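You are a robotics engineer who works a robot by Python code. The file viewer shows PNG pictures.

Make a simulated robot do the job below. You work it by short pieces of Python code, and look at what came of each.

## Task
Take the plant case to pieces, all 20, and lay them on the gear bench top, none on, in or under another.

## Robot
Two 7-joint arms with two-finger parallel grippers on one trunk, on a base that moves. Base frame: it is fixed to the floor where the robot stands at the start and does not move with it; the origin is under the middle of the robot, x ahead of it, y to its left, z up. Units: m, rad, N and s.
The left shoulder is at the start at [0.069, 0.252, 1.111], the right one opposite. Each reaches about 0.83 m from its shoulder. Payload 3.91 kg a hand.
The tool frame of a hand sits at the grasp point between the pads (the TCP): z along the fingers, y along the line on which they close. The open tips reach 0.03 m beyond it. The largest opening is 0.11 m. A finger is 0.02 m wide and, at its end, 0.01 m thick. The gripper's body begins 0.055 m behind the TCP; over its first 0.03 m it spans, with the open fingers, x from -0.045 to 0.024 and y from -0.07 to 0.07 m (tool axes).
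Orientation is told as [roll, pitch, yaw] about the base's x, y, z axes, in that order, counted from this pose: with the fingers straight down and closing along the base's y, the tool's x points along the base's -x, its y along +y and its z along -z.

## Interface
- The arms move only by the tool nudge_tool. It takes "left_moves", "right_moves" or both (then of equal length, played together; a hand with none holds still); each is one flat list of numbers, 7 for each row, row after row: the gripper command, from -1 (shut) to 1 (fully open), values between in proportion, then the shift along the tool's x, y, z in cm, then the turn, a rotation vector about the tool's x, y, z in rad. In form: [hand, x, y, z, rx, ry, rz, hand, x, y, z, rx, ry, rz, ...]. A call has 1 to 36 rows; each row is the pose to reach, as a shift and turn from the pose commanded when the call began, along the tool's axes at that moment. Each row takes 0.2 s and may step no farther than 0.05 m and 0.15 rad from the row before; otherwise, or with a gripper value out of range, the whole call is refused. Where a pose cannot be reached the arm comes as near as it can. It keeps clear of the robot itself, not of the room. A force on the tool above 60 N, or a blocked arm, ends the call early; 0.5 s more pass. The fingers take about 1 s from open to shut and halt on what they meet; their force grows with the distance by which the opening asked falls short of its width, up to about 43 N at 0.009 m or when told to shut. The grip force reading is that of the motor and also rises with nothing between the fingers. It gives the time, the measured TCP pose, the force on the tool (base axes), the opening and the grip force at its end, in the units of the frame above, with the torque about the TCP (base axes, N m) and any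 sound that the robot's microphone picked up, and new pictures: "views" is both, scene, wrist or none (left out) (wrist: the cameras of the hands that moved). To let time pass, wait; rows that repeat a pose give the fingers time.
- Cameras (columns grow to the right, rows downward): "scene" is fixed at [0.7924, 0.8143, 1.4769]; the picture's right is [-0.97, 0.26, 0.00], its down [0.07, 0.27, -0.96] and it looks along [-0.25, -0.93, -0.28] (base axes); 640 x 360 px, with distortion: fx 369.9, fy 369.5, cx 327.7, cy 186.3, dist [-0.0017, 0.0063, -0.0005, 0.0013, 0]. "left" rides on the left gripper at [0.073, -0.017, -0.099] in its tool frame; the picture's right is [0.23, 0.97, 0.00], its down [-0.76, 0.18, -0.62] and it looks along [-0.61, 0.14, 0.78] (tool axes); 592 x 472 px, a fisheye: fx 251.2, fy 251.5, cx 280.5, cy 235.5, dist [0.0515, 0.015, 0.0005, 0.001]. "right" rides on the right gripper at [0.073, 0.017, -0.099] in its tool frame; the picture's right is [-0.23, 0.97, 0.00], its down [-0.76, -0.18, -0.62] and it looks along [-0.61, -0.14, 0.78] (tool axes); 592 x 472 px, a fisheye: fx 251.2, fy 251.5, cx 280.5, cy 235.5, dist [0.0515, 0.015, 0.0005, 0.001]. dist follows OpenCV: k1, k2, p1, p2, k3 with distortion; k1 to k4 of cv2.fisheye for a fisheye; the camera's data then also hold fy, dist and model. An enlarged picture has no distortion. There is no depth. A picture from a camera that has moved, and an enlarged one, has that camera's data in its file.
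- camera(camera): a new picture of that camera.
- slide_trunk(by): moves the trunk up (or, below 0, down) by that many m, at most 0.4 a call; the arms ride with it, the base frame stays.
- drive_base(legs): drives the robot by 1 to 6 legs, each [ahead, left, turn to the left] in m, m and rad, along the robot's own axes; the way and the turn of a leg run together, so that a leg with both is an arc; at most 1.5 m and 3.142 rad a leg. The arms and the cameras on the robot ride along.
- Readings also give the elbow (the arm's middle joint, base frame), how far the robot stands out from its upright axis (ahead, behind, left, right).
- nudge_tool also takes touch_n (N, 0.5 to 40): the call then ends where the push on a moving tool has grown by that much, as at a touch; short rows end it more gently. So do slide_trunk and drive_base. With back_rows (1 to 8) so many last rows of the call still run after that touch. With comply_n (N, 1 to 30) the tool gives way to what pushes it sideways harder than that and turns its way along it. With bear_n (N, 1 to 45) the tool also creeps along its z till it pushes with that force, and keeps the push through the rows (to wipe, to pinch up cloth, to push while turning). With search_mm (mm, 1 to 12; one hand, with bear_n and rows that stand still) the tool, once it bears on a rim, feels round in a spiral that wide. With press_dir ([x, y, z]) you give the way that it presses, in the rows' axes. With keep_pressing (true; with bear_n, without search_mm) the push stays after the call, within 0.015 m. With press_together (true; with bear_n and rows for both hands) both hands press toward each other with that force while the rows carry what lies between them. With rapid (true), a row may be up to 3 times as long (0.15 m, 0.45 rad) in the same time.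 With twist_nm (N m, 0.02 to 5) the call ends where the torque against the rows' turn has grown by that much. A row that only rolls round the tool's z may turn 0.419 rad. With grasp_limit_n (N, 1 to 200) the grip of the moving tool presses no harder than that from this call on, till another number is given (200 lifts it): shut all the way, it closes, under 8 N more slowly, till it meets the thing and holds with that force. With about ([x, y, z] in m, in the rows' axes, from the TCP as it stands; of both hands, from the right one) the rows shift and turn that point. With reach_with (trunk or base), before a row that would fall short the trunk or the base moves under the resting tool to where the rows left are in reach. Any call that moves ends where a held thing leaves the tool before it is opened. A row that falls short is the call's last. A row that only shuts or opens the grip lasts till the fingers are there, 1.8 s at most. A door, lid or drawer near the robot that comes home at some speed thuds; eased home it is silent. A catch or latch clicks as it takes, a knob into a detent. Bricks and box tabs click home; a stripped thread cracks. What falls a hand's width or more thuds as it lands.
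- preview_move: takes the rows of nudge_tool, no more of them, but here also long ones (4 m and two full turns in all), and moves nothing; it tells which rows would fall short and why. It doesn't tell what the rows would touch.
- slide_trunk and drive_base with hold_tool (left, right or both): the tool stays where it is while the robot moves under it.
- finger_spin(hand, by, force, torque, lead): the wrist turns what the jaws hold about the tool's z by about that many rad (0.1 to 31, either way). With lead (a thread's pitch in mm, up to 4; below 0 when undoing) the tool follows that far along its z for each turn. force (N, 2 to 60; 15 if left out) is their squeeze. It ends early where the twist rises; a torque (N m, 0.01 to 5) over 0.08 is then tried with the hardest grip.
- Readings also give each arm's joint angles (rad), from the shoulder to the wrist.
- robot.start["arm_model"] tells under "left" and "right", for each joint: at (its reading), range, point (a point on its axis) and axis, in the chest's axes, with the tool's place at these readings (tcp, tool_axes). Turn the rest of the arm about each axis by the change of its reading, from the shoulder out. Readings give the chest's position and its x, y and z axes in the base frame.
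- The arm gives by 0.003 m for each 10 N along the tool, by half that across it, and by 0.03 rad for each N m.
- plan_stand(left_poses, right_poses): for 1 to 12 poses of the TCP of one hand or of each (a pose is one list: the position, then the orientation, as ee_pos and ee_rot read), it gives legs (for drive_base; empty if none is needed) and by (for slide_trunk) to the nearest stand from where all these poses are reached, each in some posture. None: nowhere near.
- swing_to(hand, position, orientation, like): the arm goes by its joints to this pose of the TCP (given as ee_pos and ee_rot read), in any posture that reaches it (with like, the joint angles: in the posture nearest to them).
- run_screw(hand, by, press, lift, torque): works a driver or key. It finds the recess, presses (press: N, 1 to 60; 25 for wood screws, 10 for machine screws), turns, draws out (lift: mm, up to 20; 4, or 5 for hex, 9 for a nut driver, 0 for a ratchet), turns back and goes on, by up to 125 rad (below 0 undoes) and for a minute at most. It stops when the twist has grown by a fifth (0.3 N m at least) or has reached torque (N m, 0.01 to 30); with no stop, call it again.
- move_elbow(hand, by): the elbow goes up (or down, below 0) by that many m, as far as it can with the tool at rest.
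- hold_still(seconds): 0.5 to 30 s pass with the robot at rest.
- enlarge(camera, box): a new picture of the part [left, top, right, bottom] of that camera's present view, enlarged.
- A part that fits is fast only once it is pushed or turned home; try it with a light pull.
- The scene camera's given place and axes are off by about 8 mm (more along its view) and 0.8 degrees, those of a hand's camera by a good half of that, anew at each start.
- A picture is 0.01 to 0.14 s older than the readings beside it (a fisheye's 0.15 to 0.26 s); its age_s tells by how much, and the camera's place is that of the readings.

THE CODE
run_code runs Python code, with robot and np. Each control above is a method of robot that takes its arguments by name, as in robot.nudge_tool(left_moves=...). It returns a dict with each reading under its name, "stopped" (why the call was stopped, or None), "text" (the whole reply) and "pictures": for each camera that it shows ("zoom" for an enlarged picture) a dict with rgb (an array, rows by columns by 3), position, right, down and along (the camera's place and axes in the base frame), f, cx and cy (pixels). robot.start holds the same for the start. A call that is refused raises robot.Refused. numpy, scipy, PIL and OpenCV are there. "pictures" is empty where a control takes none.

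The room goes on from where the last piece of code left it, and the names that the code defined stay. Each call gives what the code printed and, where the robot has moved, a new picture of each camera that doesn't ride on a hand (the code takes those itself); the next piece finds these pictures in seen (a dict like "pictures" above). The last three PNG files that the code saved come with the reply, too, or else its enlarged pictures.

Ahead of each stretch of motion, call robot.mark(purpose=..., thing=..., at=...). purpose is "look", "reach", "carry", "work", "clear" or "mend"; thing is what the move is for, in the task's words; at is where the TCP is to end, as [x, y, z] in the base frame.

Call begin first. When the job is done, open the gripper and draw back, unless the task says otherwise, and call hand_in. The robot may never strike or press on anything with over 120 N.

Request:
begin()

```text
The code runs in /workdir/runs/start0.
clock: 0.0
left_ee_pos: [0.4325, 0.0187, 1.1964]
left_ee_rot: [0.001, -0.001, 0.002]
left_ft_force: [0.1, 0.8, -0.6]
left_ft_torque: [-0.02, 0.01, 0.0]
left_width: 0.1101
left_grasp_force: 0.1
left_joint angles: [2.531, 0.211, -1.3, 1.485, -1.127, 1.943, -1.719]
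left_elbow: [0.3631, 0.2928, 1.2647]
right_ee_pos: [0.3362, -0.2693, 1.1605]
right_ee_rot: [-0.002, 0.001, 0.0]
right_ft_force: [0.1, -0.4, -0.2]
right_ft_torque: [0.0, -0.01, -0.01]
right_width: 0.1099
right_grasp_force: 0.1
right_joint angles: [0.401, 2.313, 0.651, 2.14, 2.436, -1.511, 0.838]
right_elbow: [0.1184, -0.4852, 1.3452]
trunk travel left (down, up): [-0.375, 0.139]
robot x, y, heading: [0.0003, 0.0044, 0.002]
stands out: [0.478, 0.3, 0.363, 0.564]
chest position: [0.0513, -0.0006, 1.1207]
chest axes: [[0.8749, 0.0, -0.4843], [0.0, 1.0, 0.0], [0.4843, 0.0, 0.8749]]
at 0 s; pictures: scene
```

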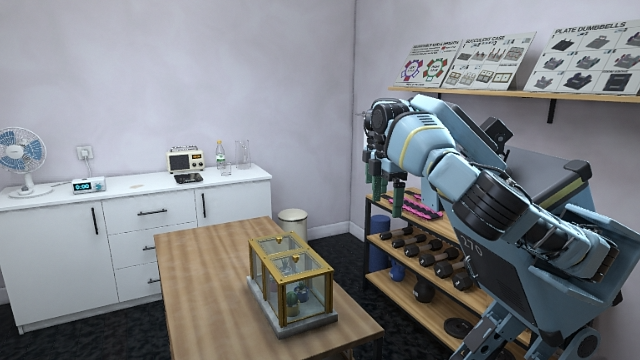

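```python
from PIL import Image
import json
print(robot.start.keys())
print(robot.start['arm_model'])
def save(p,name):
    Image.fromarray(p['rgb']).save(name)
r=robot.enlarge(camera='scene',box=[230,220,360,345]); save(r['pictures']['zoom'],'z1.png')
print({k:v for k,v in r['pictures']['zoom'].items() if k!='rgb'}, r['pictures']['zoom']['rgb'].shape)
r=robot.enlarge(camera='scene',box=[440,25,540,100]); save(r['pictures']['zoom'],'z2.png')
r=robot.camera(camera='left'); save(r['pictures']['left'],'l.png'); print({k:v for k,v in r['pictures']['left'].items() if k!='rgb'})
r=robot.camera(camera='right'); save(r['pictures']['right'],'r.png')
```

```text
dict_keys(['stopped', 'text', 'clock', 'left_ee_pos', 'left_ee_rot', 'left_ft_force', 'left_ft_torque', 'left_width', 'left_grasp_force', 'left_joint angles', 'left_elbow', 'right_ee_pos', 'right_ee_rot', 'right_ft_force', 'right_ft_torque', 'right_width', 'right_grasp_force', 'right_joint angles', 'right_elbow', 'trunk travel left (down, up)', 'robot x, y, heading', 'stands out', 'chest position', 'chest axes', 'pictures', 'arm_model'])
{'left': {'at': [2.5316, 0.21101, -1.30079, 1.48597, -1.12713, 1.94203, -1.71845], 'range': [[-1.15192, 2.96706], [-0.40143, 2.56563], [-2.56563, 2.56563], [0.03491, 2.51327], [-2.86234, 2.86234], [-2.00713, 2.00713], [-3.00197, 3.00197]], 'point': [[0.02, 0.182, 0.0], [0.02, 0.252, 0.0], [0.0759, 0.2729, 0.08], [0.2033, 0.2934, 0.2763], [0.2149, 0.2115, 0.3373], [0.2034, 0.0191, 0.4177], [0.2301, 0.019, 0.3696]], 'axis': [[0.0, -1.0, 0.0], [-0.8196, 0.0, 0.5729], [-0.5602, -0.2095, -0.8015], [0.822, -0.2608, -0.5063], [0.0551, 0.9212, -0.3851], [0.8649, 0.1487, 0.4795], [-0.485, 0.0008, 0.8745]], 'slides': [False, False, False, False, False, False, False], 'tcp': [0.2956, 0.0189, 0.2516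], 'tool_axes': [[-0.8745, -0.0015, -0.485], [-0.001, 1.0, -0.0014], [0.485, -0.0008, -0.8745]]}, 'right': {'at': [0.40143, 2.31291, 0.65031, 2.14047, 2.437, -1.51198, 0.83793], 'range': [[-1.15192, 2.96706], [-0.40143, 2.56563], [-2.56563, 2.56563], [0.03491, 2.51327], [-2.86234, 2.86234], [-2.00713, 2.00713], [-3.00197, 3.00197]], 'point': [[0.02, -0.182, 0.0], [0.02, -0.252, 0.0], [-0.0064, -0.3256, 0.0621], [-0.0511, -0.485, 0.2287], [0.0114, -0.4241, 0.2828], [0.1394, -0.269, 0.3397], [0.1661, -0.269, 0.2916]], 'axis': [[0.0, -1.0, 0.0], [-0.9205, 0.0, -0.3907], [-0.2641, -0.7371, 0.6221], [-0.7865, 0.5379, 0.3034], [0.6125, 0.7421, 0.2722], [0.6502, -0.6689, 0.3603], [0.4847, 0.0, -0.8747]], 'slides': [False, False, False, False, False, False, False], 'tcp': [0.2315, -0.2691, 0.1735], 'tool_axes': [[-0.8747, -0.0001, -0.4847], [-0.0001, 1.0, -0.0001], [0.4847, 0.0, -0.8747]]}}
{'position': array([0.7924, 0.8143, 1.4769]), 'right': array([-0.9663,  0.2574,  0.    ]), 'down': array([ 0.071 ,  0.2666, -0.9612]), 'along': array([-0.2474, -0.9288, -0.2759]), 'f': 1058.0, 'cx': 413.8, 'cy': -96.7, 'age_s': 0.067} (358, 640, 3)
{'position': array([0.3587, 0.0013, 1.2962]), 'right': array([-0.2295,  0.9733, -0.0017]), 'down': array([0.7611, 0.1806, 0.623 ]), 'along': array([ 0.6066,  0.1417, -0.7823]), 'f': 251.2, 'cx': 280.5, 'cy': 235.5, 'fy': 251.5, 'dist': array([0.0515, 0.015 , 0.0005, 0.001 ]), 'model': 'fisheye', 'age_s': 0.158}
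at 0 s; pictures: z2.png, l.png, r.png
```

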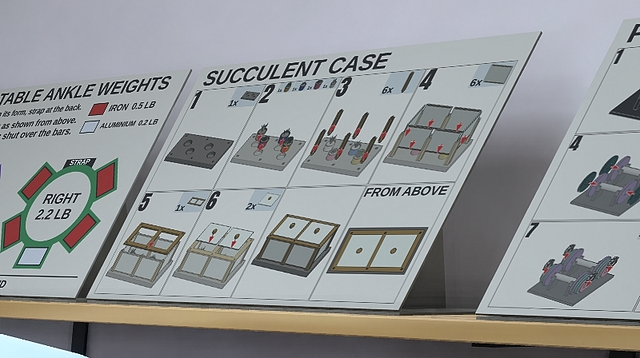

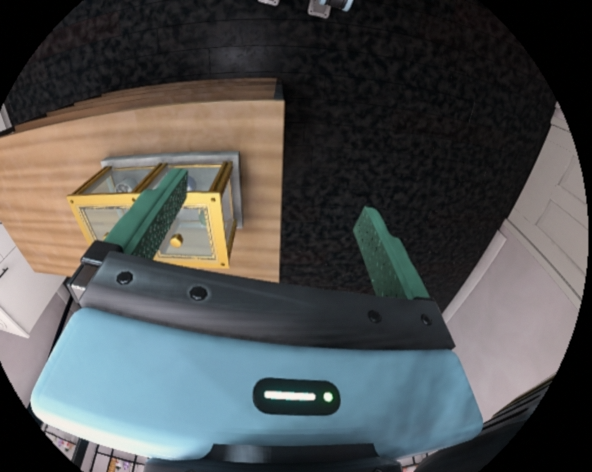

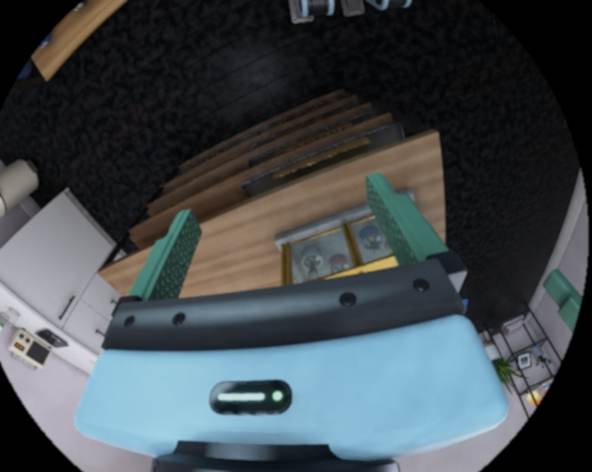

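```python
r=robot.enlarge(camera='scene',box=[466,32,536,64]); save(r['pictures']['zoom'],'z2.png')
r=robot.enlarge(camera='scene',box=[452,58,522,92]); save(r['pictures']['zoom'],'z3.png')
r=robot.enlarge(camera='scene',box=[230,225,360,345]); save(r['pictures']['zoom'],'z1.png')
```

```text
at 0 s; pictures: z2.png, z3.png, z1.png
```

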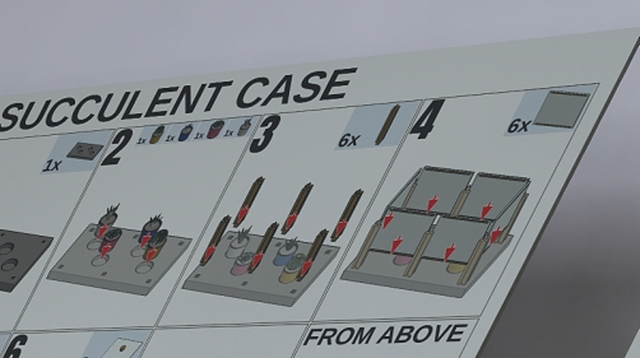

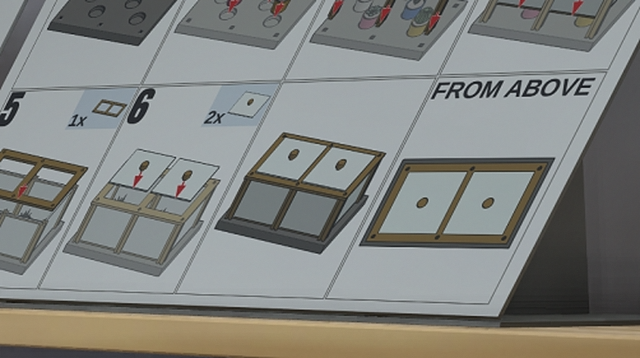

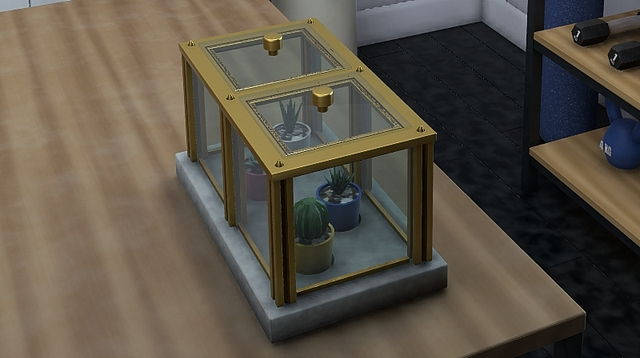

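```python
Z={}
def zoom(cam,box,name):
    r=robot.enlarge(camera=cam,box=box); p=r['pictures']['zoom']; save(p,name); Z[name]=p; return p
zoom('scene',[240,225,330,280],'a.png')
zoom('scene',[262,262,352,340],'b.png')
zoom('scene',[140,200,400,360],'c.png')
```

```text
at 0 s; pictures: a.png, b.png, c.png
```

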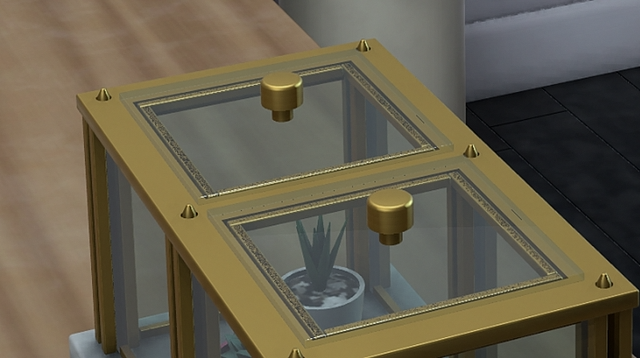

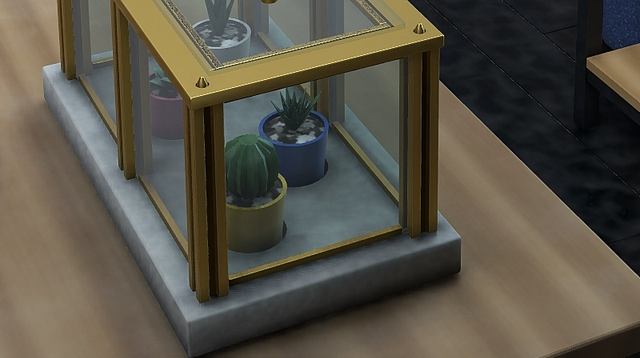

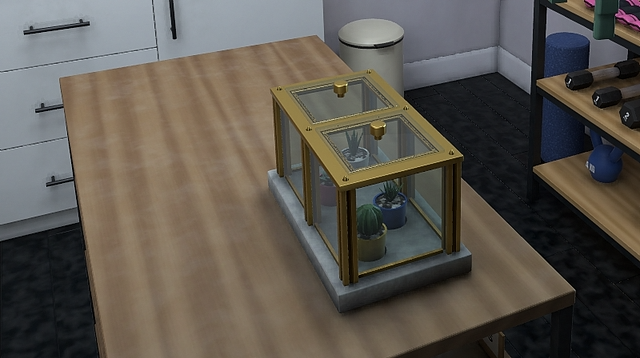

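```python
import cv2
zoom('left',[50,120,270,290],'la.png')
zoom('right',[250,150,450,310],'ra.png')
zoom('left',[0,50,300,300],'lb.png')
for k in ['la.png','ra.png','lb.png']: print({kk:v for kk,v in Z[k].items() if kk!='rgb'}, Z[k]['rgb'].shape)
print({k:v for k,v in robot.start['pictures']['scene'].items() if k!='rgb'})
```

```text
{'position': array([0.3587, 0.0013, 1.2962]), 'right': array([-0.2295,  0.9733, -0.0017]), 'down': array([0.7611, 0.1806, 0.623 ]), 'along': array([ 0.6066,  0.1417, -0.7823]), 'f': 473.1, 'cx': 611.8, 'cy': 381.0, 'age_s': 0.158} (592, 592, 3)
{'position': array([ 0.2644, -0.2511,  1.2589]), 'right': array([ 2.270e-01,  9.739e-01, -7.000e-04]), 'down': array([ 0.7614, -0.177 ,  0.6237]), 'along': array([ 0.6074, -0.1421, -0.7816]), 'f': 637.5, 'cx': 80.1, 'cy': 313.5, 'age_s': 0.185} (592, 592, 3)
{'position': array([0.3587, 0.0013, 1.2962]), 'right': array([-0.2295,  0.9733, -0.0017]), 'down': array([0.7611, 0.1806, 0.623 ]), 'along': array([ 0.6066,  0.1417, -0.7823]), 'f': 232.6, 'cx': 498.7, 'cy': 498.7, 'age_s': 0.158} (592, 592, 3)
{'position': array([0.7924, 0.8143, 1.4769]), 'right': array([-0.9663,  0.2574,  0.    ]), 'down': array([ 0.071 ,  0.2666, -0.9612]), 'along': array([-0.2474, -0.9288, -0.2759]), 'f': 369.9, 'cx': 327.7, 'cy': 186.3, 'fy': 369.5, 'dist': array([-0.0017,  0.0063, -0.0005,  0.0013,  0.    ]), 'model': 'radial', 'age_s': 0.067}
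at 0 s; pictures: la.png, ra.png, lb.png
```

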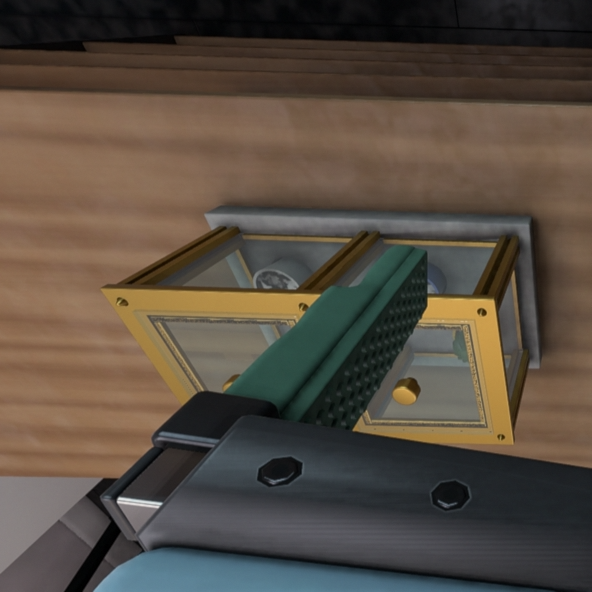

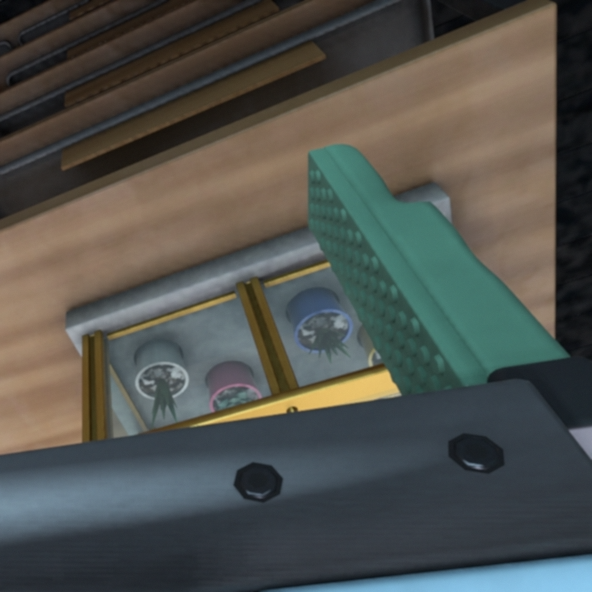

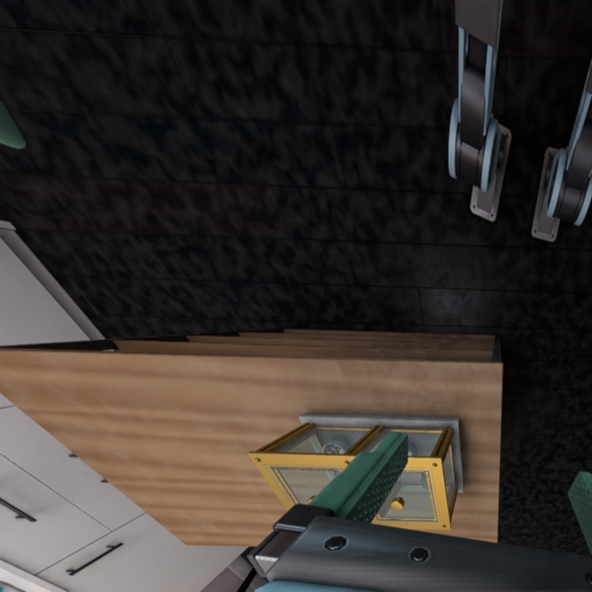

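```python
def ray(p,u,v):
    if p.get('model')=='fisheye':
        K=np.array([[p['f'],0,p['cx']],[0,p['fy'],p['cy']],[0,0,1]])
        x,y=cv2.fisheye.undistortPoints(np.array([[[u,v]]],float),K,np.array(p['dist'],float))[0,0]
    elif 'dist' in p:
        K=np.array([[p['f'],0,p['cx']],[0,p['fy'],p['cy']],[0,0,1]])
        x,y=cv2.undistortPoints(np.array([[[u,v]]],float),K,np.array(p['dist'],float))[0,0]
    else:
        x=(u-p['cx'])/p['f']; y=(v-p['cy'])/p['f']
    d=x*np.array(p['right'])+y*np.array(p['down'])+np.array(p['along'])
    return np.array(p['position'],float), d/np.linalg.norm(d)
def proj(p,X):
    d=np.array(X,float)-p['position']
    c=np.array([d@p['right'],d@p['down'],d@p['along']])
    if p.get('model')=='fisheye':
        rr=np.hypot(c[0],c[1]); th=np.arctan2(rr,c[2]); k=p['dist']
        td=th*(1+k[0]*th**2+k[1]*th**4+k[2]*th**6+k[3]*th**8)
        return np.array([p['cx']+p['f']*td*c[0]/rr,p['cy']+p['fy']*td*c[1]/rr])
    return np.array([p['cx']+p['f']*c[0]/c[2],p['cy']+p.get('fy',p['f'])*c[1]/c[2]])
def tri(*obs):
    A=np.zeros((3,3));b=np.zeros(3);R=[]
    for n,u,v in obs:
        p=Z[n] if isinstance(n,str) else n
        o,d=ray(p,u,v);M=np.eye(3)-np.outer(d,d);A+=M;b+=M@o;R.append((o,M))
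    X=np.linalg.solve(A,b)
    return X.round(4),[round(float(np.linalg.norm(M@(X-o))),4) for o,M in R]
def onz(n,u,v,z):
    p=Z[n] if isinstance(n,str) else n
    o,d=ray(p,u,v);return (o+d*(z-o[2])/d[2]).round(4)
print('pin near +y',tri(('a.png',604,281),('la.png',483,313)))
print('pin far +y',tri(('a.png',294,355),('la.png',500,437)))
print('pin near -y',tri(('a.png',364,46),('la.png',121,302)))
print('pin near mid',tri(('a.png',471,151),('la.png',303,307),('ra.png',292,410)))
print('knob +y',tri(('a.png',390,199),('la.png',404,393)))
print('table corner',tri(('c.png',575,291),('ra.png',556,3),('lb.png',502,364)))
print('base corner near +y',tri(('b.png',461,239),('la.png',531,217)))
print('base corner near -y',tri(('ra.png',67,327),('la.png',205,214)))
print('base corner far +y',tri(('b.png',187,322),('la.png',540,367)))
```

```text
pin near +y (array([ 0.5579, -0.0522,  0.9882]), [0.0013, 0.0013])
pin far +y (array([ 0.69  , -0.029 ,  0.9859]), [0.0018, 0.0018])
pin near -y (array([ 0.6129, -0.3162,  0.9881]), [0.0038, 0.0038])
pin near mid (array([ 0.5853, -0.1876,  0.985 ]), [0.0037, 0.0035, 0.0024])
knob +y (array([ 0.6365, -0.1069,  1.0075]), [0.0031, 0.0031])
table corner (array([0.4257, 0.0215, 0.8216]), [0.003, 0.0031, 0.0011])
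base corner near +y (array([ 0.5331, -0.0395,  0.8483]), [0.0032, 0.0032])
base corner near -y (array([ 0.5998, -0.3411,  0.8437]), [0.0009, 0.0009])
base corner far +y (array([ 0.7061, -0.0058,  0.849 ]), [0.0015, 0.0015])
at 0 s; pictures: none, as the robot has not moved
```

```python
for z in [0.815,0.822]:
    print(z)
    for n,u,v in [('c.png',575,291),('c.png',317,36),('c.png',60,78),('c.png',103,357),('c.png',410,357),('lb.png',502,364),('lb.png',498,540),('lb.png',0,350),('lb.png',188,545),('ra.png',556,3),('ra.png',556,340),('ra.png',0,229),('la.png',0,477),('la.png',100,477),('b.png',190,357),('b.png',461,272),('b.png',44,100)]:
        print(n,u,v,onz(n,u,v,z))
```

```text
0.815
c.png 575 291 [0.419  0.0142 0.815 ]
c.png 317 36 [ 0.6295 -0.9612  0.815 ]
c.png 60 78 [ 1.1494 -0.8551  0.815 ]
c.png 103 357 [ 0.9661 -0.0158  0.815 ]
c.png 410 357 [0.6393 0.0712 0.815 ]
lb.png 502 364 [0.4271 0.0227 0.815 ]
lb.png 498 540 [0.8906 0.1237 0.815 ]
lb.png 0 350 [ 0.609  -0.8412  0.815 ]
lb.png 188 545 [ 1.1396 -0.822   0.815 ]
ra.png 556 3 [0.4304 0.0232 0.815 ]
ra.png 556 340 [0.739  0.0879 0.815 ]
ra.png 0 229 [ 0.5099 -0.3749  0.815 ]
la.png 0 477 [ 1.1374 -0.7939  0.815 ]
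la.png 100 477 [ 1.1013 -0.6421  0.815 ]
b.png 190 357 [ 0.7048 -0.0207  0.815 ]
b.png 461 272 [ 0.5311 -0.0555  0.815 ]
b.png 44 100 [ 0.7713 -0.3289  0.815 ]
0.822
c.png 575 291 [0.423  0.0226 0.822 ]
c.png 317 36 [ 0.6313 -0.9424  0.822 ]
c.png 60 78 [ 1.1456 -0.8374  0.822 ]
c.png 103 357 [ 0.9643 -0.007   0.822 ]
c.png 410 357 [0.6409 0.0791 0.822 ]
lb.png 502 364 [0.4261 0.0224 0.822 ]
lb.png 498 540 [0.8829 0.1219 0.822 ]
lb.png 0 350 [ 0.6053 -0.8289  0.822 ]
lb.png 188 545 [ 1.1283 -0.8101  0.822 ]
ra.png 556 3 [0.4278 0.0189 0.822 ]
ra.png 556 340 [0.7315 0.0826 0.822 ]
ra.png 0 229 [ 0.506  -0.3729  0.822 ]
la.png 0 477 [ 1.1261 -0.7824  0.822 ]
la.png 100 477 [ 1.0905 -0.6328  0.822 ]
b.png 190 357 [ 0.7057 -0.0118  0.822 ]
b.png 461 272 [ 0.5339 -0.0463  0.822 ]
b.png 44 100 [ 0.7715 -0.3168  0.822 ]
at 0 s; pictures: none, as the robot has not moved
```

```python
S0=robot.start['pictures']['scene']
zoom('scene',[340,170,640,360],'d.png')
zoom('scene',[320,60,640,240],'e.png')
zoom('right',[80,60,480,300],'rb.png')
for u,v in [(365,292),(350,236),(292,250)]:
    print(onz(S0,u,v,0))
print(robot.start['text'])
```

```text
[-0.0773 -1.4015  0.    ]
[-0.2868 -2.3838  0.    ]
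[ 0.3183 -2.2207  0.    ]
clock: 0.0
left_ee_pos: [0.4325, 0.0187, 1.1964]
left_ee_rot: [0.001, -0.001, 0.002]
left_ft_force: [0.1, 0.8, -0.6]
left_ft_torque: [-0.02, 0.01, 0.0]
left_width: 0.1101
left_grasp_force: 0.1
left_joint angles: [2.531, 0.211, -1.3, 1.485, -1.127, 1.943, -1.719]
left_elbow: [0.3631, 0.2928, 1.2647]
right_ee_pos: [0.3362, -0.2693, 1.1605]
right_ee_rot: [-0.002, 0.001, 0.0]
right_ft_force: [0.1, -0.4, -0.2]
right_ft_torque: [0.0, -0.01, -0.01]
right_width: 0.1099
right_grasp_force: 0.1
right_joint angles: [0.401, 2.313, 0.651, 2.14, 2.436, -1.511, 0.838]
right_elbow: [0.1184, -0.4852, 1.3452]
trunk travel left (down, up): [-0.375, 0.139]
robot x, y, heading: [0.0003, 0.0044, 0.002]
stands out: [0.478, 0.3, 0.363, 0.564]
chest position: [0.0513, -0.0006, 1.1207]
chest axes: [[0.8749, 0.0, -0.4843], [0.0, 1.0, 0.0], [0.4843, 0.0, 0.8749]]
at 0 s; pictures: d.png, e.png, rb.png
```

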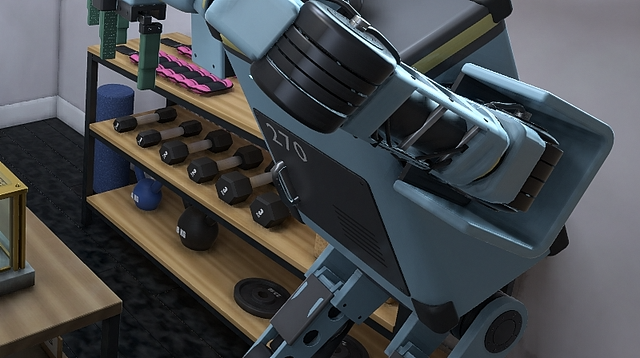

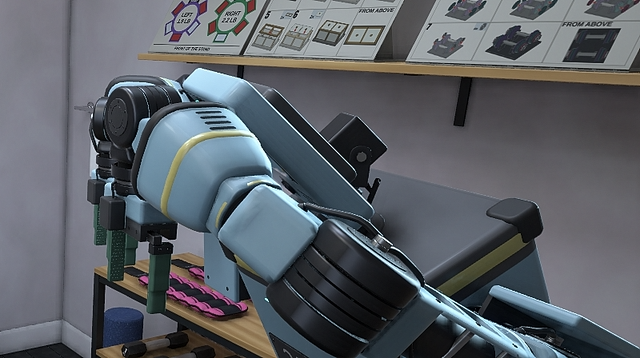

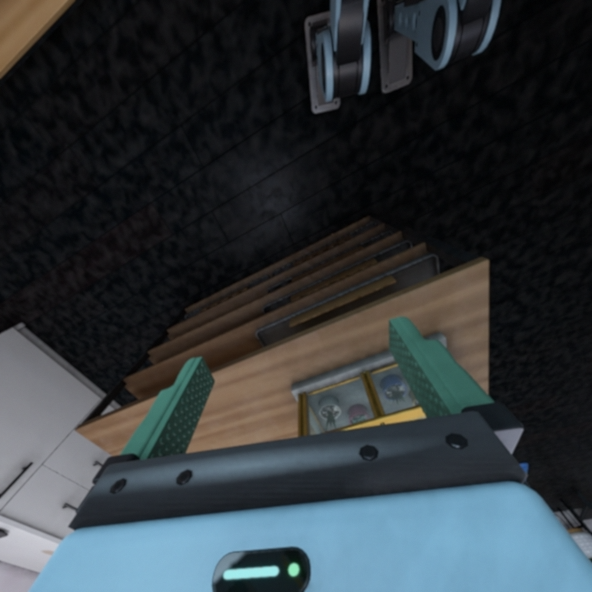

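```python
print('toe R',tri(('lb.png',484,220),('rb.png',325,111)))
print('toe L',tri(('lb.png',545,240),('rb.png',397,90)))
print('knee R',tri(('lb.png',472,180),('rb.png',345,98)))
zoom('left',[220,0,400,60],'f.png')
zoom('right',[260,0,440,60],'g.png')
from scipy.spatial.transform import Rotation as Rot
AM=robot.start['arm_model']
def fk(side,q,chest_p,chest_R):
    m=AM[side]; R=np.eye(3); t=np.zeros(3); pts=[];axs=[]
    for i in range(7):
        a=np.array(m['axis'][i]);a=a/np.linalg.norm(a);p=np.array(m['point'][i])
        pts.append(chest_p+chest_R@(R@p+t));axs.append(chest_R@R@a)
        Ri=Rot.from_rotvec(a*(q[i]-m['at'][i])).as_matrix()
        t=R@(p-Ri@p)+t; R=R@Ri
    P=chest_p+chest_R@(R@np.array(m['tcp'])+t)
    Rt=chest_R@R@np.array(m['tool_axes']).T
    return P,Rt,np.array(pts),np.array(axs)
st=robot.start
cp=np.array(st['chest position']);cR=np.array(st['chest axes']).T
for s in ['left','right']:
    P,Rt,pts,axs=fk(s,st[s+'_joint angles'],cp,cR);print(P.round(4),Rt.round(3),pts.round(3),np.linalg.norm(pts[3]-pts[1]),np.linalg.norm(pts[5]-pts[3]))
```

```text
toe R (array([ 0.1064, -0.116 , -0.0243]), [0.0011, 0.0011])
toe L (array([0.1128, 0.1175, 0.0091]), [0.0033, 0.0033])
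knee R (array([ 0.1469, -0.1157,  0.4298]), [0.0055, 0.0055])
[0.4319 0.0184 1.1978] [[-1.    -0.001 -0.   ]
 [-0.001  1.    -0.001]
 [ 0.    -0.001 -1.   ]] [[0.069 0.181 1.111]
 [0.069 0.251 1.111]
 [0.156 0.272 1.154]
 [0.363 0.293 1.264]
 [0.403 0.211 1.312]
 [0.432 0.019 1.388]
 [0.432 0.019 1.333]] 0.3341469073118251 0.3086006959021889
[ 0.3382 -0.2696  1.1605] [[-1.    -0.     0.002]
 [-0.     1.     0.   ]
 [-0.002  0.    -1.   ]] [[ 0.069 -0.183  1.111]
 [ 0.069 -0.253  1.111]
 [ 0.076 -0.326  1.178]
 [ 0.117 -0.486  1.346]
 [ 0.198 -0.425  1.363]
 [ 0.338 -0.27   1.351]
 [ 0.338 -0.27   1.296]] 0.33413724715124127 0.30865365558388197
at 0 s; pictures: f.png, g.png
```

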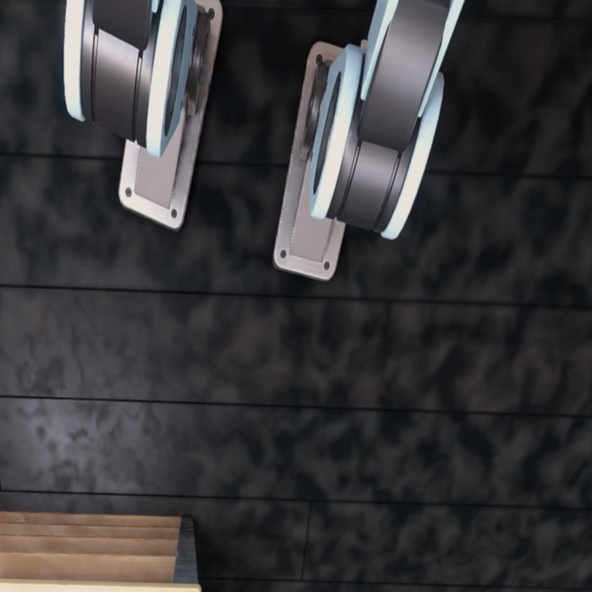

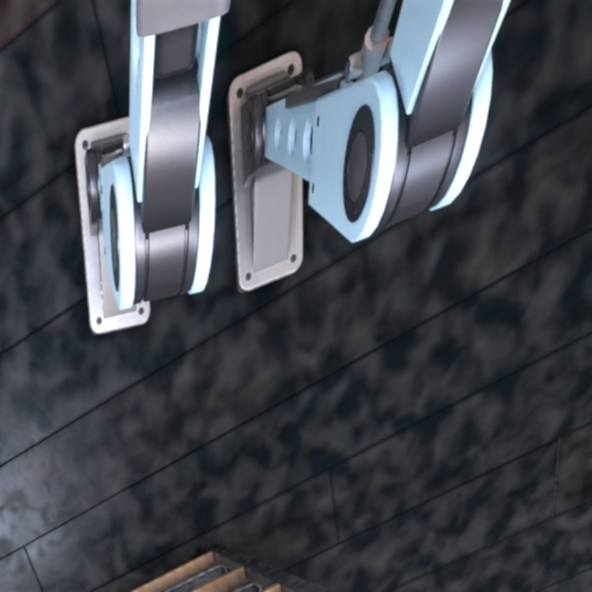

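```python
from scipy.optimize import least_squares
TH=np.radians(12.0); A0=np.array([0.425,0.021,0.0]); ZT=0.821
RT=Rot.from_euler('z',TH).as_matrix()
def W(u,v,z): return A0+RT@np.array([u,v,0])+np.array([0,0,z])
def T(X): return (RT.T@(np.array(X)-A0)).round(4)
R0=np.diag([-1.,1,-1])
def ori(yaw=0,tilt=0,tdir=0):
    # yaw about z (deg, in bench frame); then lean the fingers by tilt toward bench direction tdir (0=+u, 90=+v)
    ax=np.array([np.sin(np.radians(tdir)),-np.cos(np.radians(tdir)),0])
    return RT@Rot.from_rotvec(ax*np.radians(tilt)).as_matrix()@Rot.from_euler('z',yaw,degrees=True).as_matrix()@R0
print(RT.T@ori(0,55,0)[:,2], RT.T@ori(0,55,90)[:,2])
def chest_at(u,v):
    return W(u,v,0)+RT@np.array([0.051,0,1.1207]), RT@cR
def ik(side,P,R,q0,ch,w=0.02):
    rg=np.array(AM[side]['range']);lo=rg[:,0]+0.03;hi=rg[:,1]-0.03
    q0=np.clip(q0,lo+1e-4,hi-1e-4)
    def f(q):
        p,r,_,_=fk(side,q,*ch)
        return np.r_[(p-P)*10,Rot.from_matrix(r@R.T).as_rotvec()*2,w*(q-q0)]
    s=least_squares(f,q0,bounds=(lo,hi),max_nfev=60)
    return s.x,np.linalg.norm(s.fun[:3])/10,np.linalg.norm(s.fun[3:6])/2
from scipy.spatial.transform import Slerp
def simpath(side,q,ch,poses,n=6):
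    q=np.array(q);P0,Rr,_,_=fk(side,q,*ch)
    for name,P,R in poses:
        sl=Slerp([0,1],Rot.from_matrix([Rr,R]));me=0;mr=0
        for t in np.linspace(0,1,n+1)[1:]:
            q,e,er=ik(side,P0+(P-P0)*t,sl(t).as_matrix(),q,ch);me=max(me,e);mr=max(mr,er)
        print(f'{name:10s} err {me:.3f} {mr:.2f}',q.round(2),'elbow',T(fk(side,q,*ch)[2][3]).round(2))
        P0,Rr=P,R
    return q
ch=chest_at(-0.28,-0.27)
for yaw in [90,-90]:
    print('yaw',yaw)
    simpath('right',st['right_joint angles'],ch,[('frame',W(0.18,-0.235,1.0),ori(0)),('fr place',W(0.1,-0.58,0.85),ori(0)),
     ('pane nr',W(0.115,-0.30,0.98),ori(yaw)),('up',W(0.115,-0.30,1.13),ori(yaw)),('lay f3',W(0.38,-0.87,0.895),ori(yaw,55)),
     ('pane fl',W(0.25,-0.168,0.98),ori(yaw)),('up',W(0.25,-0.168,1.13),ori(yaw)),('lay f1',W(0.38,-0.51,0.895),ori(yaw,55)),
     ('pane el',W(0.18,-0.10,0.98),ori(0)),('up',W(0.18,-0.10,1.13),ori(0)),('lay m1',W(0.22,-0.51,0.895),ori(yaw,55)),('lay m3',W(0.22,-0.87,0.895),ori(yaw,55))])
```

```text
[ 8.19152044e-01 -8.49220719e-18 -5.73576436e-01] [ 6.12373087e-17  8.19152044e-01 -5.73576436e-01]
yaw 90
frame      err 0.085 0.38 [-0.89  2.54  1.57  2.04  1.7  -1.22  1.44] elbow [ 0.07 -0.69  1.16]
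fr place   err 0.051 0.24 [-1.12  1.9   1.38  2.27  1.4  -1.4   1.05] elbow [-0.08 -0.83  1.1 ]
pane nr    err 0.043 0.20 [-0.9   2.54  1.57  2.17  1.72 -1.37 -0.01] elbow [ 0.08 -0.69  1.16]
up         err 0.048 0.22 [-0.49  2.54  1.57  2.03  2.12 -1.43 -0.13] elbow [ 0.03 -0.69  1.27]
lay f3     err 0.000 0.00 [-1.12  1.93  1.29  1.16  1.84 -0.3  -1.76] elbow [-0.07 -0.82  1.09]
pane fl    err 0.137 0.56 [-1.    2.54  1.57  1.95  1.58 -1.03 -0.21] elbow [ 0.08 -0.69  1.13]
up         err 0.142 0.60 [-0.67  2.54  1.57  1.89  1.89 -1.08 -0.25] elbow [ 0.06 -0.69  1.22]
lay f1     err 0.106 0.46 [-1.12  2.34  1.32  1.78  0.46 -0.95 -0.1 ] elbow [ 0.04 -0.74  1.09]
pane el    err 0.172 0.65 [-1.01  2.54  1.57  2.1   1.55 -0.93  1.52] elbow [ 0.08 -0.69  1.13]
up         err 0.174 0.69 [-0.64  2.54  1.57  2.04  1.92 -0.94  1.47] elbow [ 0.05 -0.69  1.23]
lay m1     err 0.135 0.58 [-1.09  2.11  1.19  2.37  0.26 -1.27  0.12] elbow [-0.02 -0.79  1.09]
lay m3     err 0.000 0.00 [-1.11  1.44  1.29  1.75  1.36 -0.29 -1.39] elbow [-0.23 -0.86  1.1 ]
yaw -90
frame      err 0.085 0.38 [-0.89  2.54  1.57  2.04  1.7  -1.22  1.44] elbow [ 0.07 -0.69  1.16]
fr place   err 0.051 0.24 [-1.12  1.9   1.38  2.27  1.4  -1.4   1.05] elbow [-0.08 -0.83  1.1 ]
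pane nr    err 0.044 0.23 [-0.83  2.54  1.5   2.11  1.81 -1.32  2.97] elbow [ 0.07 -0.69  1.18]
up         err 0.048 0.23 [-0.47  2.54  1.54  2.02  2.14 -1.41  2.97] elbow [ 0.03 -0.69  1.27]
lay f3     err 0.000 0.00 [-1.12  1.93  1.29  1.16  1.85 -0.3   1.39] elbow [-0.07 -0.82  1.09]
pane fl    err 0.137 0.56 [-1.    2.54  1.57  1.95  1.58 -1.03  2.94] elbow [ 0.08 -0.69  1.13]
up         err 0.142 0.60 [-0.67  2.54  1.57  1.89  1.89 -1.08  2.89] elbow [ 0.06 -0.69  1.22]
lay f1     err 0.106 0.46 [-1.12  2.33  1.35  1.77  0.52 -0.94  2.97] elbow [ 0.04 -0.74  1.09]
pane el    err 0.172 0.65 [-1.01  2.54  1.57  2.1   1.55 -0.93  1.52] elbow [ 0.08 -0.69  1.13]
up         err 0.174 0.69 [-0.64  2.54  1.57  2.04  1.92 -0.94  1.47] elbow [ 0.05 -0.69  1.23]
lay m1     err 0.117 0.48 [-1.12  2.03  1.33  2.34  0.47 -1.16  2.97] elbow [-0.04 -0.81  1.09]
lay m3     err 0.008 0.08 [-1.12  1.44  1.3   1.75  1.36 -0.29  1.75] elbow [-0.23 -0.86  1.1 ]
at 0 s; pictures: none, as the robot has not moved
```

```python
rng=np.random.default_rng(0)
def margin(side,q):
    rg=np.array(AM[side]['range']);return np.minimum(q-rg[:,0],rg[:,1]-q)
def best_ik(side,P,R,ch,n=14,show=3):
    rg=np.array(AM[side]['range']);out=[]
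    for k in range(n):
        q0=rng.uniform(rg[:,0]+.2,rg[:,1]-.2)
        def f(q):
            p,r,_,_=fk(side,q,*ch);m=margin(side,q)
            return np.r_[(p-P)*30,Rot.from_matrix(r@R.T).as_rotvec()*6,0.1*np.maximum(0,0.7-m)]
        s=least_squares(f,q0,bounds=(rg[:,0],rg[:,1]),max_nfev=60)
        if np.linalg.norm(s.fun[:6])<0.05: out.append(s.x)
    out.sort(key=lambda q:-margin(side,q).min())
    res=[]
    for q in out:
        if all(np.abs(q-r).max()>0.6 for r in res):res.append(q)
    return res[:show]
for name,P,R in [('frame',W(0.18,-0.235,1.05),ori(0)),('pane nr up',W(0.115,-0.30,1.13),ori(90)),('pane el up',W(0.18,-0.10,1.13),ori(0)),('lay f3',W(0.38,-0.87,0.895),ori(90,55)),('lay m1',W(0.22,-0.51,0.895),ori(90,55))]:
    print(name)
    for q in best_ik('right',P,R,ch): print('  ',q.round(2),margin('right',q).min().round(2),T(fk('right',q,*ch)[2][3]).round(2))
```

```text
frame
   [ 2.48  0.12 -1.67  1.54  1.97 -1.54  1.39] 0.47 [ 0.1  -0.53  1.24]
   [ 2.48  0.12 -1.67  1.54 -1.17  1.54 -1.75] 0.47 [ 0.1  -0.53  1.24]
pane nr up
   [ 2.59  0.33 -1.51  1.79  2.1  -1.68 -0.06] 0.33 [ 0.07 -0.6   1.27]
   [ 2.83  0.31 -1.79  1.79 -0.86  1.47  2.93] 0.07 [ 0.03 -0.6   1.33]
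pane el up
   [ 2.6  -0.37 -1.63  0.81  2.09 -1.73  1.21] 0.03 [ 0.05 -0.37  1.26]
   [ 2.6  -0.37 -1.63  0.81 -1.05  1.73 -1.93] 0.03 [ 0.05 -0.37  1.26]
lay f3
   [ 1.7   1.21 -1.37  1.16  1.62 -0.42 -1.7 ] 1.13 [-0.08 -0.82  1.06]
   [ 1.7   1.21 -1.37  1.16 -1.52  0.42  1.44] 1.13 [-0.07 -0.82  1.06]
   [ 1.1   0.82 -0.02  1.16  1.   -0.94 -1.92] 1.07 [-0.06 -0.76  0.94]
lay m1
   [ 0.81  0.71 -0.51  2.37  0.15 -1.46 -0.75] 0.14 [-0.11 -0.73  0.87]
   [-0.72  2.26  0.75  2.37  0.25 -1.2   0.41] 0.14 [ 0.01 -0.77  1.17]
   [ 1.88  1.06 -1.76  2.37  0.25 -1.29  0.03] 0.14 [-0.03 -0.8   1.07]
at 0 s; pictures: none, as the robot has not moved
```

```python
ch=chest_at(-0.28,-0.20)
qs=np.array(st['right_joint angles'])
print('right start after walk',T(fk('right',qs,*ch)[0]),'left',T(fk('left',st['left_joint angles'],*ch)[0]))
sol=best_ik('right',W(0.18,-0.303,1.10),ori(0),ch)
for q in sol: print(q.round(2))
qn=[q for q in sol if q[4]>0 and q[1]<1.5][0]
for t in np.linspace(0,1,7):
    P,R,pts,_=fk('right',qs+(qn-qs)*t,*ch);print(T(P),(RT.T@R[:,2]).round(2),T(pts[3]))
for yaw in [90,-90]:
    print('yaw',yaw)
    simpath('right',qn,ch,[('lid pl',W(0.36,-0.30,0.86),ori(0)),('frame',W(0.18,-0.235,1.0),ori(0)),('fr place',W(0.1,-0.58,0.85),ori(0)),
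     ('pane nr',W(0.115,-0.30,0.98),ori(yaw)),('up',W(0.115,-0.30,1.13),ori(yaw)),('lay f3',W(0.38,-0.81,0.895),ori(yaw,55)),
     ('pane fl',W(0.25,-0.168,0.98),ori(yaw)),('up',W(0.25,-0.168,1.13),ori(yaw)),('lay f1',W(0.38,-0.49,0.895),ori(yaw,55)),
     ('pane el',W(0.18,-0.10,0.98),ori(0)),('up',W(0.18,-0.10,1.13),ori(0)),('lay m1',W(0.22,-0.49,0.895),ori(yaw,55)),('lay m3',W(0.22,-0.81,0.895),ori(yaw,55))])
```

```text
right start after walk [ 0.0579 -0.469   1.1605] left [ 0.1516 -0.181   1.1978]
[ 2.56  0.5  -1.64  1.76  2.02 -1.65  1.26]
[ 2.56  0.5  -1.64  1.75 -1.12  1.65 -1.88]
[ 0.0579 -0.469   1.1605] [ 0.  0. -1.] [-0.1629 -0.685   1.3456]
[ 0.0637 -0.5579  1.165 ] [ 0.13  0.26 -0.96] [-0.2211 -0.7497  1.2624]
[ 0.0827 -0.5882  1.1299] [ 0.17  0.5  -0.85] [-0.2115 -0.7821  1.1627]
[ 0.1243 -0.547   1.0968] [ 0.07  0.65 -0.75] [-0.1398 -0.7779  1.0944]
[ 0.1611 -0.4558  1.089 ] [-0.08  0.63 -0.77] [-0.0413 -0.7387  1.0899]
[ 0.1738 -0.3597  1.094 ] [-0.14  0.4  -0.91] [ 0.0374 -0.6712  1.1515]
[ 0.18  -0.303  1.1  ] [ 0.  0. -1.] [ 0.0607 -0.585   1.2519]
yaw 90
lid pl     err 0.000 0.00 [ 2.09  0.19 -1.84  0.97  1.74 -1.36  0.76] elbow [ 0.12 -0.49  1.11]
frame      err 0.000 0.00 [ 2.4   0.33 -1.72  1.76  1.87 -1.47  1.39] elbow [ 0.1  -0.53  1.21]
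fr place   err 0.000 0.00 [ 2.27  1.4  -2.03  2.2   1.44 -1.34  0.81] elbow [-0.13 -0.78  1.11]
pane nr    err 0.000 0.00 [ 2.39  0.56 -1.71  2.12  1.81 -1.46 -0.04] elbow [ 0.07 -0.6   1.2 ]
up         err 0.000 0.00 [ 2.61  0.54 -1.53  1.92  2.11 -1.7  -0.14] elbow [ 0.05 -0.6   1.27]
lay f3     err 0.000 0.00 [ 1.85  1.21 -1.6   1.12  1.81 -0.37 -1.81] elbow [-0.07 -0.75  1.08]
pane fl    err 0.000 0.00 [ 2.16  0.08 -1.51  1.31  1.63 -1.66 -0.33] elbow [ 0.12 -0.45  1.14]
up         err 0.000 0.00 [ 2.39 -0.01 -1.38  1.07  1.77 -1.88 -0.43] elbow [ 0.1  -0.42  1.22]
lay f1     err 0.000 0.00 [ 1.89  0.93 -1.64  1.78  0.48 -0.89 -0.27] elbow [ 0.01 -0.7   1.07]
pane el    err 0.000 0.00 [ 1.87 -0.14 -1.14  1.39  1.27 -1.97  1.42] elbow [ 0.11 -0.38  1.06]
up         err 0.000 0.00 [ 2.31 -0.16 -1.18  1.17  1.66 -1.98  1.39] elbow [ 0.1  -0.37  1.2 ]
lay m1     err 0.000 0.00 [ 2.06  1.21 -1.96  2.37  0.25 -1.12  0.03] elbow [-0.07 -0.75  1.1 ]
lay m3     err 0.000 0.00 [ 2.03  1.7  -1.85  1.72  1.47 -0.29 -1.5 ] elbow [-0.23 -0.79  1.1 ]
yaw -90
lid pl     err 0.000 0.00 [ 2.09  0.19 -1.84  0.97  1.74 -1.36  0.76] elbow [ 0.12 -0.49  1.11]
frame      err 0.000 0.00 [ 2.4   0.33 -1.72  1.76  1.87 -1.47  1.39] elbow [ 0.1  -0.53  1.21]
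fr place   err 0.000 0.00 [ 2.27  1.4  -2.03  2.2   1.44 -1.34  0.81] elbow [-0.13 -0.78  1.11]
pane nr    err 0.000 0.00 [ 2.75  0.45 -2.11  2.12  2.02 -1.12  2.97] elbow [ 0.04 -0.57  1.29]
up         err 0.000 0.00 [ 2.94  0.49 -1.92  1.92  2.31 -1.45  2.82] elbow [-0.   -0.58  1.34]
lay f3     err 0.000 0.00 [ 2.05  1.2  -1.9   1.12  1.99 -0.3   1.25] elbow [-0.06 -0.75  1.1 ]
pane fl    err 0.000 0.00 [ 2.28  0.07 -1.68  1.31  1.79 -1.54  2.79] elbow [ 0.12 -0.45  1.17]
up         err 0.000 0.00 [ 2.49  0.   -1.55  1.07  1.93 -1.78  2.68] elbow [ 0.09 -0.42  1.25]
lay f1     err 0.000 0.00 [ 2.02  0.92 -1.82  1.78  0.48 -0.85  2.97] elbow [ 0.01 -0.7   1.09]
pane el    err 0.000 0.00 [ 2.31 -0.07 -1.67  1.39  1.82 -1.5   1.44] elbow [ 0.11 -0.4   1.18]
up         err 0.000 0.00 [ 2.52 -0.11 -1.51  1.17  1.98 -1.75  1.33] elbow [ 0.08 -0.39  1.25]
lay m1     err 0.000 0.00 [ 1.55  1.23 -1.4   2.37  0.27 -1.16  2.97] elbow [-0.09 -0.76  1.05]
lay m3     err 0.000 0.00 [ 1.44  1.7  -1.33  1.72  1.5  -0.2   1.67] elbow [-0.22 -0.79  1.12]
at 0 s; pictures: none, as the robot has not moved
```

```python
tgt=W(-0.28,-0.20,0)[:2]-np.array([0.0003,0.0044]); dth=TH-0.002
c,s=np.cos(-dth/2-0.002),np.sin(-dth/2-0.002)
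leg=np.array([[c,-s],[s,c]])@tgt/(np.sin(dth/2)/(dth/2))
print(leg,W(-0.28,-0.20,0))
robot.mark(purpose='reach',thing='plant case',at=W(0.152,-0.181,1.197).tolist())
S=robot.drive_base(legs=[[float(leg[0]),float(leg[1]),float(dth)]])
print(S['text'])
r=robot.camera(camera='left'); Z['l1']=r['pictures']['left']; save(Z['l1'],'l.png')
r=robot.camera(camera='right'); Z['r1']=r['pictures']['right']; save(Z['r1'],'r.png')
```

```text
[ 0.16659057 -0.25668292] [ 0.19270101 -0.23284479  0.        ]
clock: 2.7
left_ee_pos: [0.6137, -0.1281, 1.1978]
left_ee_rot: [-0.002, 0.0, 0.211]
left_ft_force: [0.3, 0.3, -0.3]
left_ft_torque: [0.0, 0.02, -0.04]
left_width: 0.1101
left_grasp_force: 0.2
left_joint angles: [2.531, 0.211, -1.3, 1.485, -1.127, 1.943, -1.719]
left_elbow: [0.4882, 0.1243, 1.2619]
right_ee_pos: [0.5804, -0.4292, 1.16]
right_ee_rot: [0.001, -0.001, 0.209]
right_ft_force: [-0.2, 0.8, 0.4]
right_ft_torque: [0.03, 0.02, 0.01]
right_width: 0.1099
right_grasp_force: 0.1
right_joint angles: [0.401, 2.313, 0.651, 2.14, 2.436, -1.511, 0.838]
right_elbow: [0.4073, -0.687, 1.3462]
trunk travel left (down, up): [-0.375, 0.139]
robot x, y, heading: [0.1938, -0.2297, 0.203]
stands out: [0.479, 0.299, 0.362, 0.565]
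chest position: [0.2424, -0.2246, 1.1191]
chest axes: [[0.8556, 0.181, -0.4849], [-0.2066, 0.9784, 0.0007], [0.4745, 0.0996, 0.8746]]
at 3 s; pictures: scene, l.png, r.png
```

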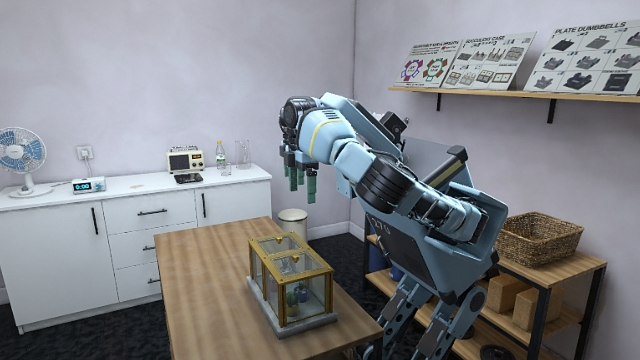

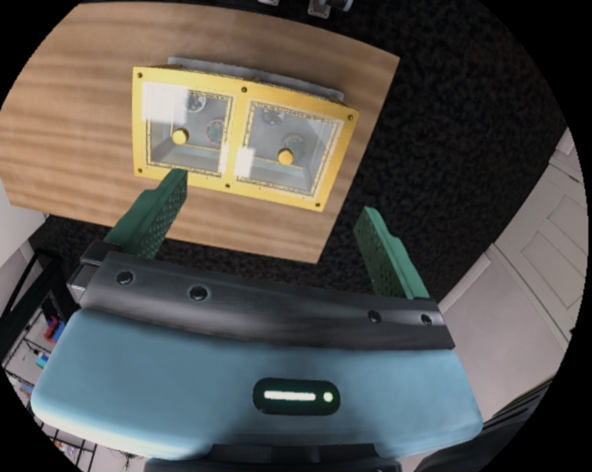

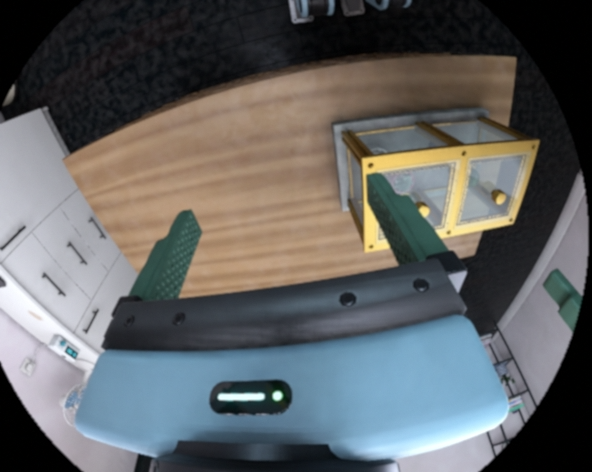

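```python
def rot_of(e): return Rot.from_euler('xyz',e).as_matrix()@R0
def pose(side,s=None):
    s=s or S
    return np.array(s[side+'_ee_pos']),rot_of(s[side+'_ee_rot'])
def zoom(cam,box,name):
    r=robot.enlarge(camera=cam,box=[int(b) for b in box]); p=r['pictures']['zoom']; p['cam']=cam
    if cam!='scene': p['tool']=pose(cam)
    save(p,name); Z[name]=p; return p
zoom('left',[125,55,250,200],'l1a.png')
zoom('left',[225,70,365,220],'l1b.png')
zoom('right',[325,100,550,260],'r1a.png')
for k in ['l1a.png','r1a.png']:
    p=Z[k];P,R=p['tool'];print(R.T@(p['position']-P),R.T@p['right'],R.T@p['down'],R.T@p['along'],p['f'],p['cx'],p['cy'])
```

```text
[ 0.07293564 -0.01555966 -0.09716908] [ 0.22685725  0.97390799 -0.00294782] [-0.76150301  0.17548468 -0.62385222] [-0.60706932  0.14387606  0.78141381] 728.4 640.7 695.7
[ 0.07449707  0.01806632 -0.09815653] [-2.27201680e-01  9.73852492e-01  1.01053586e-04] [-0.76325674 -0.17799889 -0.62111536] [-0.6048414  -0.14129772  0.78376433] 371.9 -66.8 434.6
at 3 s; pictures: l1a.png, l1b.png, r1a.png
```

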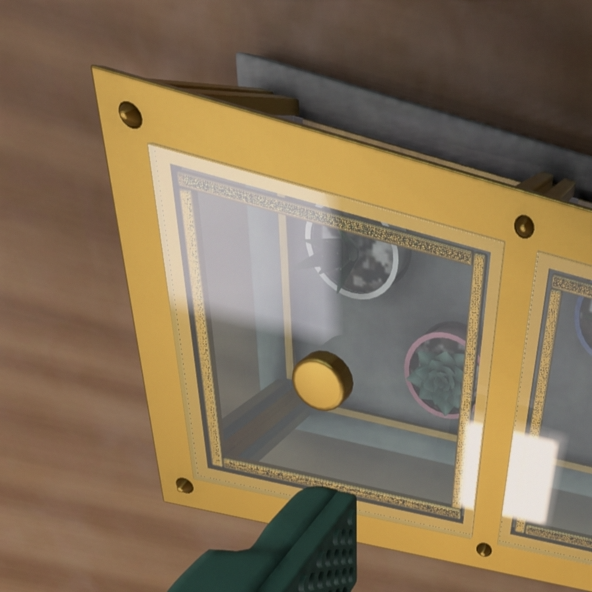

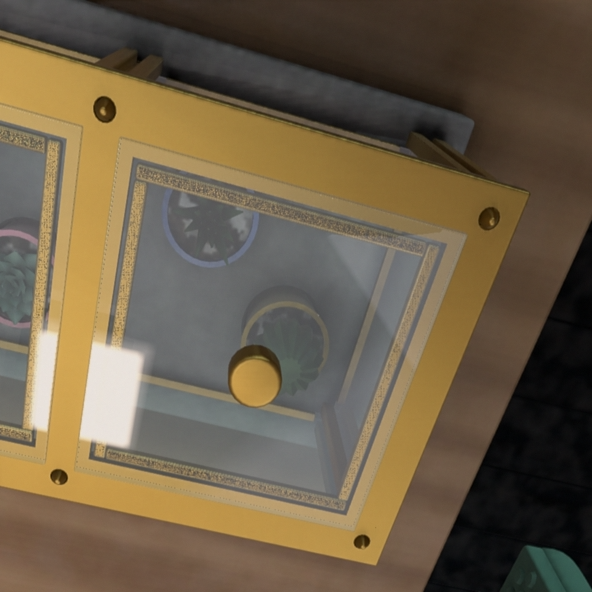

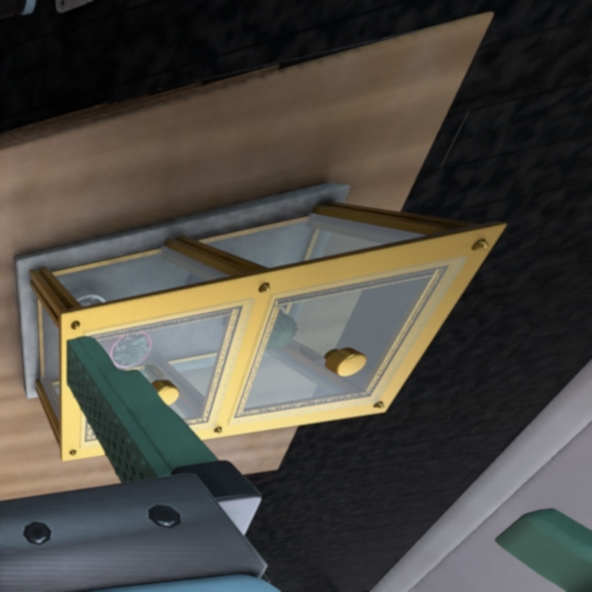

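```python
r=robot.camera(camera='left'); print(r['text']); print(r.keys())
zoom('right',[330,110,450,260],'r1b.png')
zoom('right',[440,100,550,240],'r1c.png')
zoom('scene',[242,228,338,282],'s1a.png')
```

```text
taken
dict_keys(['stopped', 'text', 'taken', 'pictures'])
at 3 s; pictures: r1b.png, r1c.png, s1a.png
```

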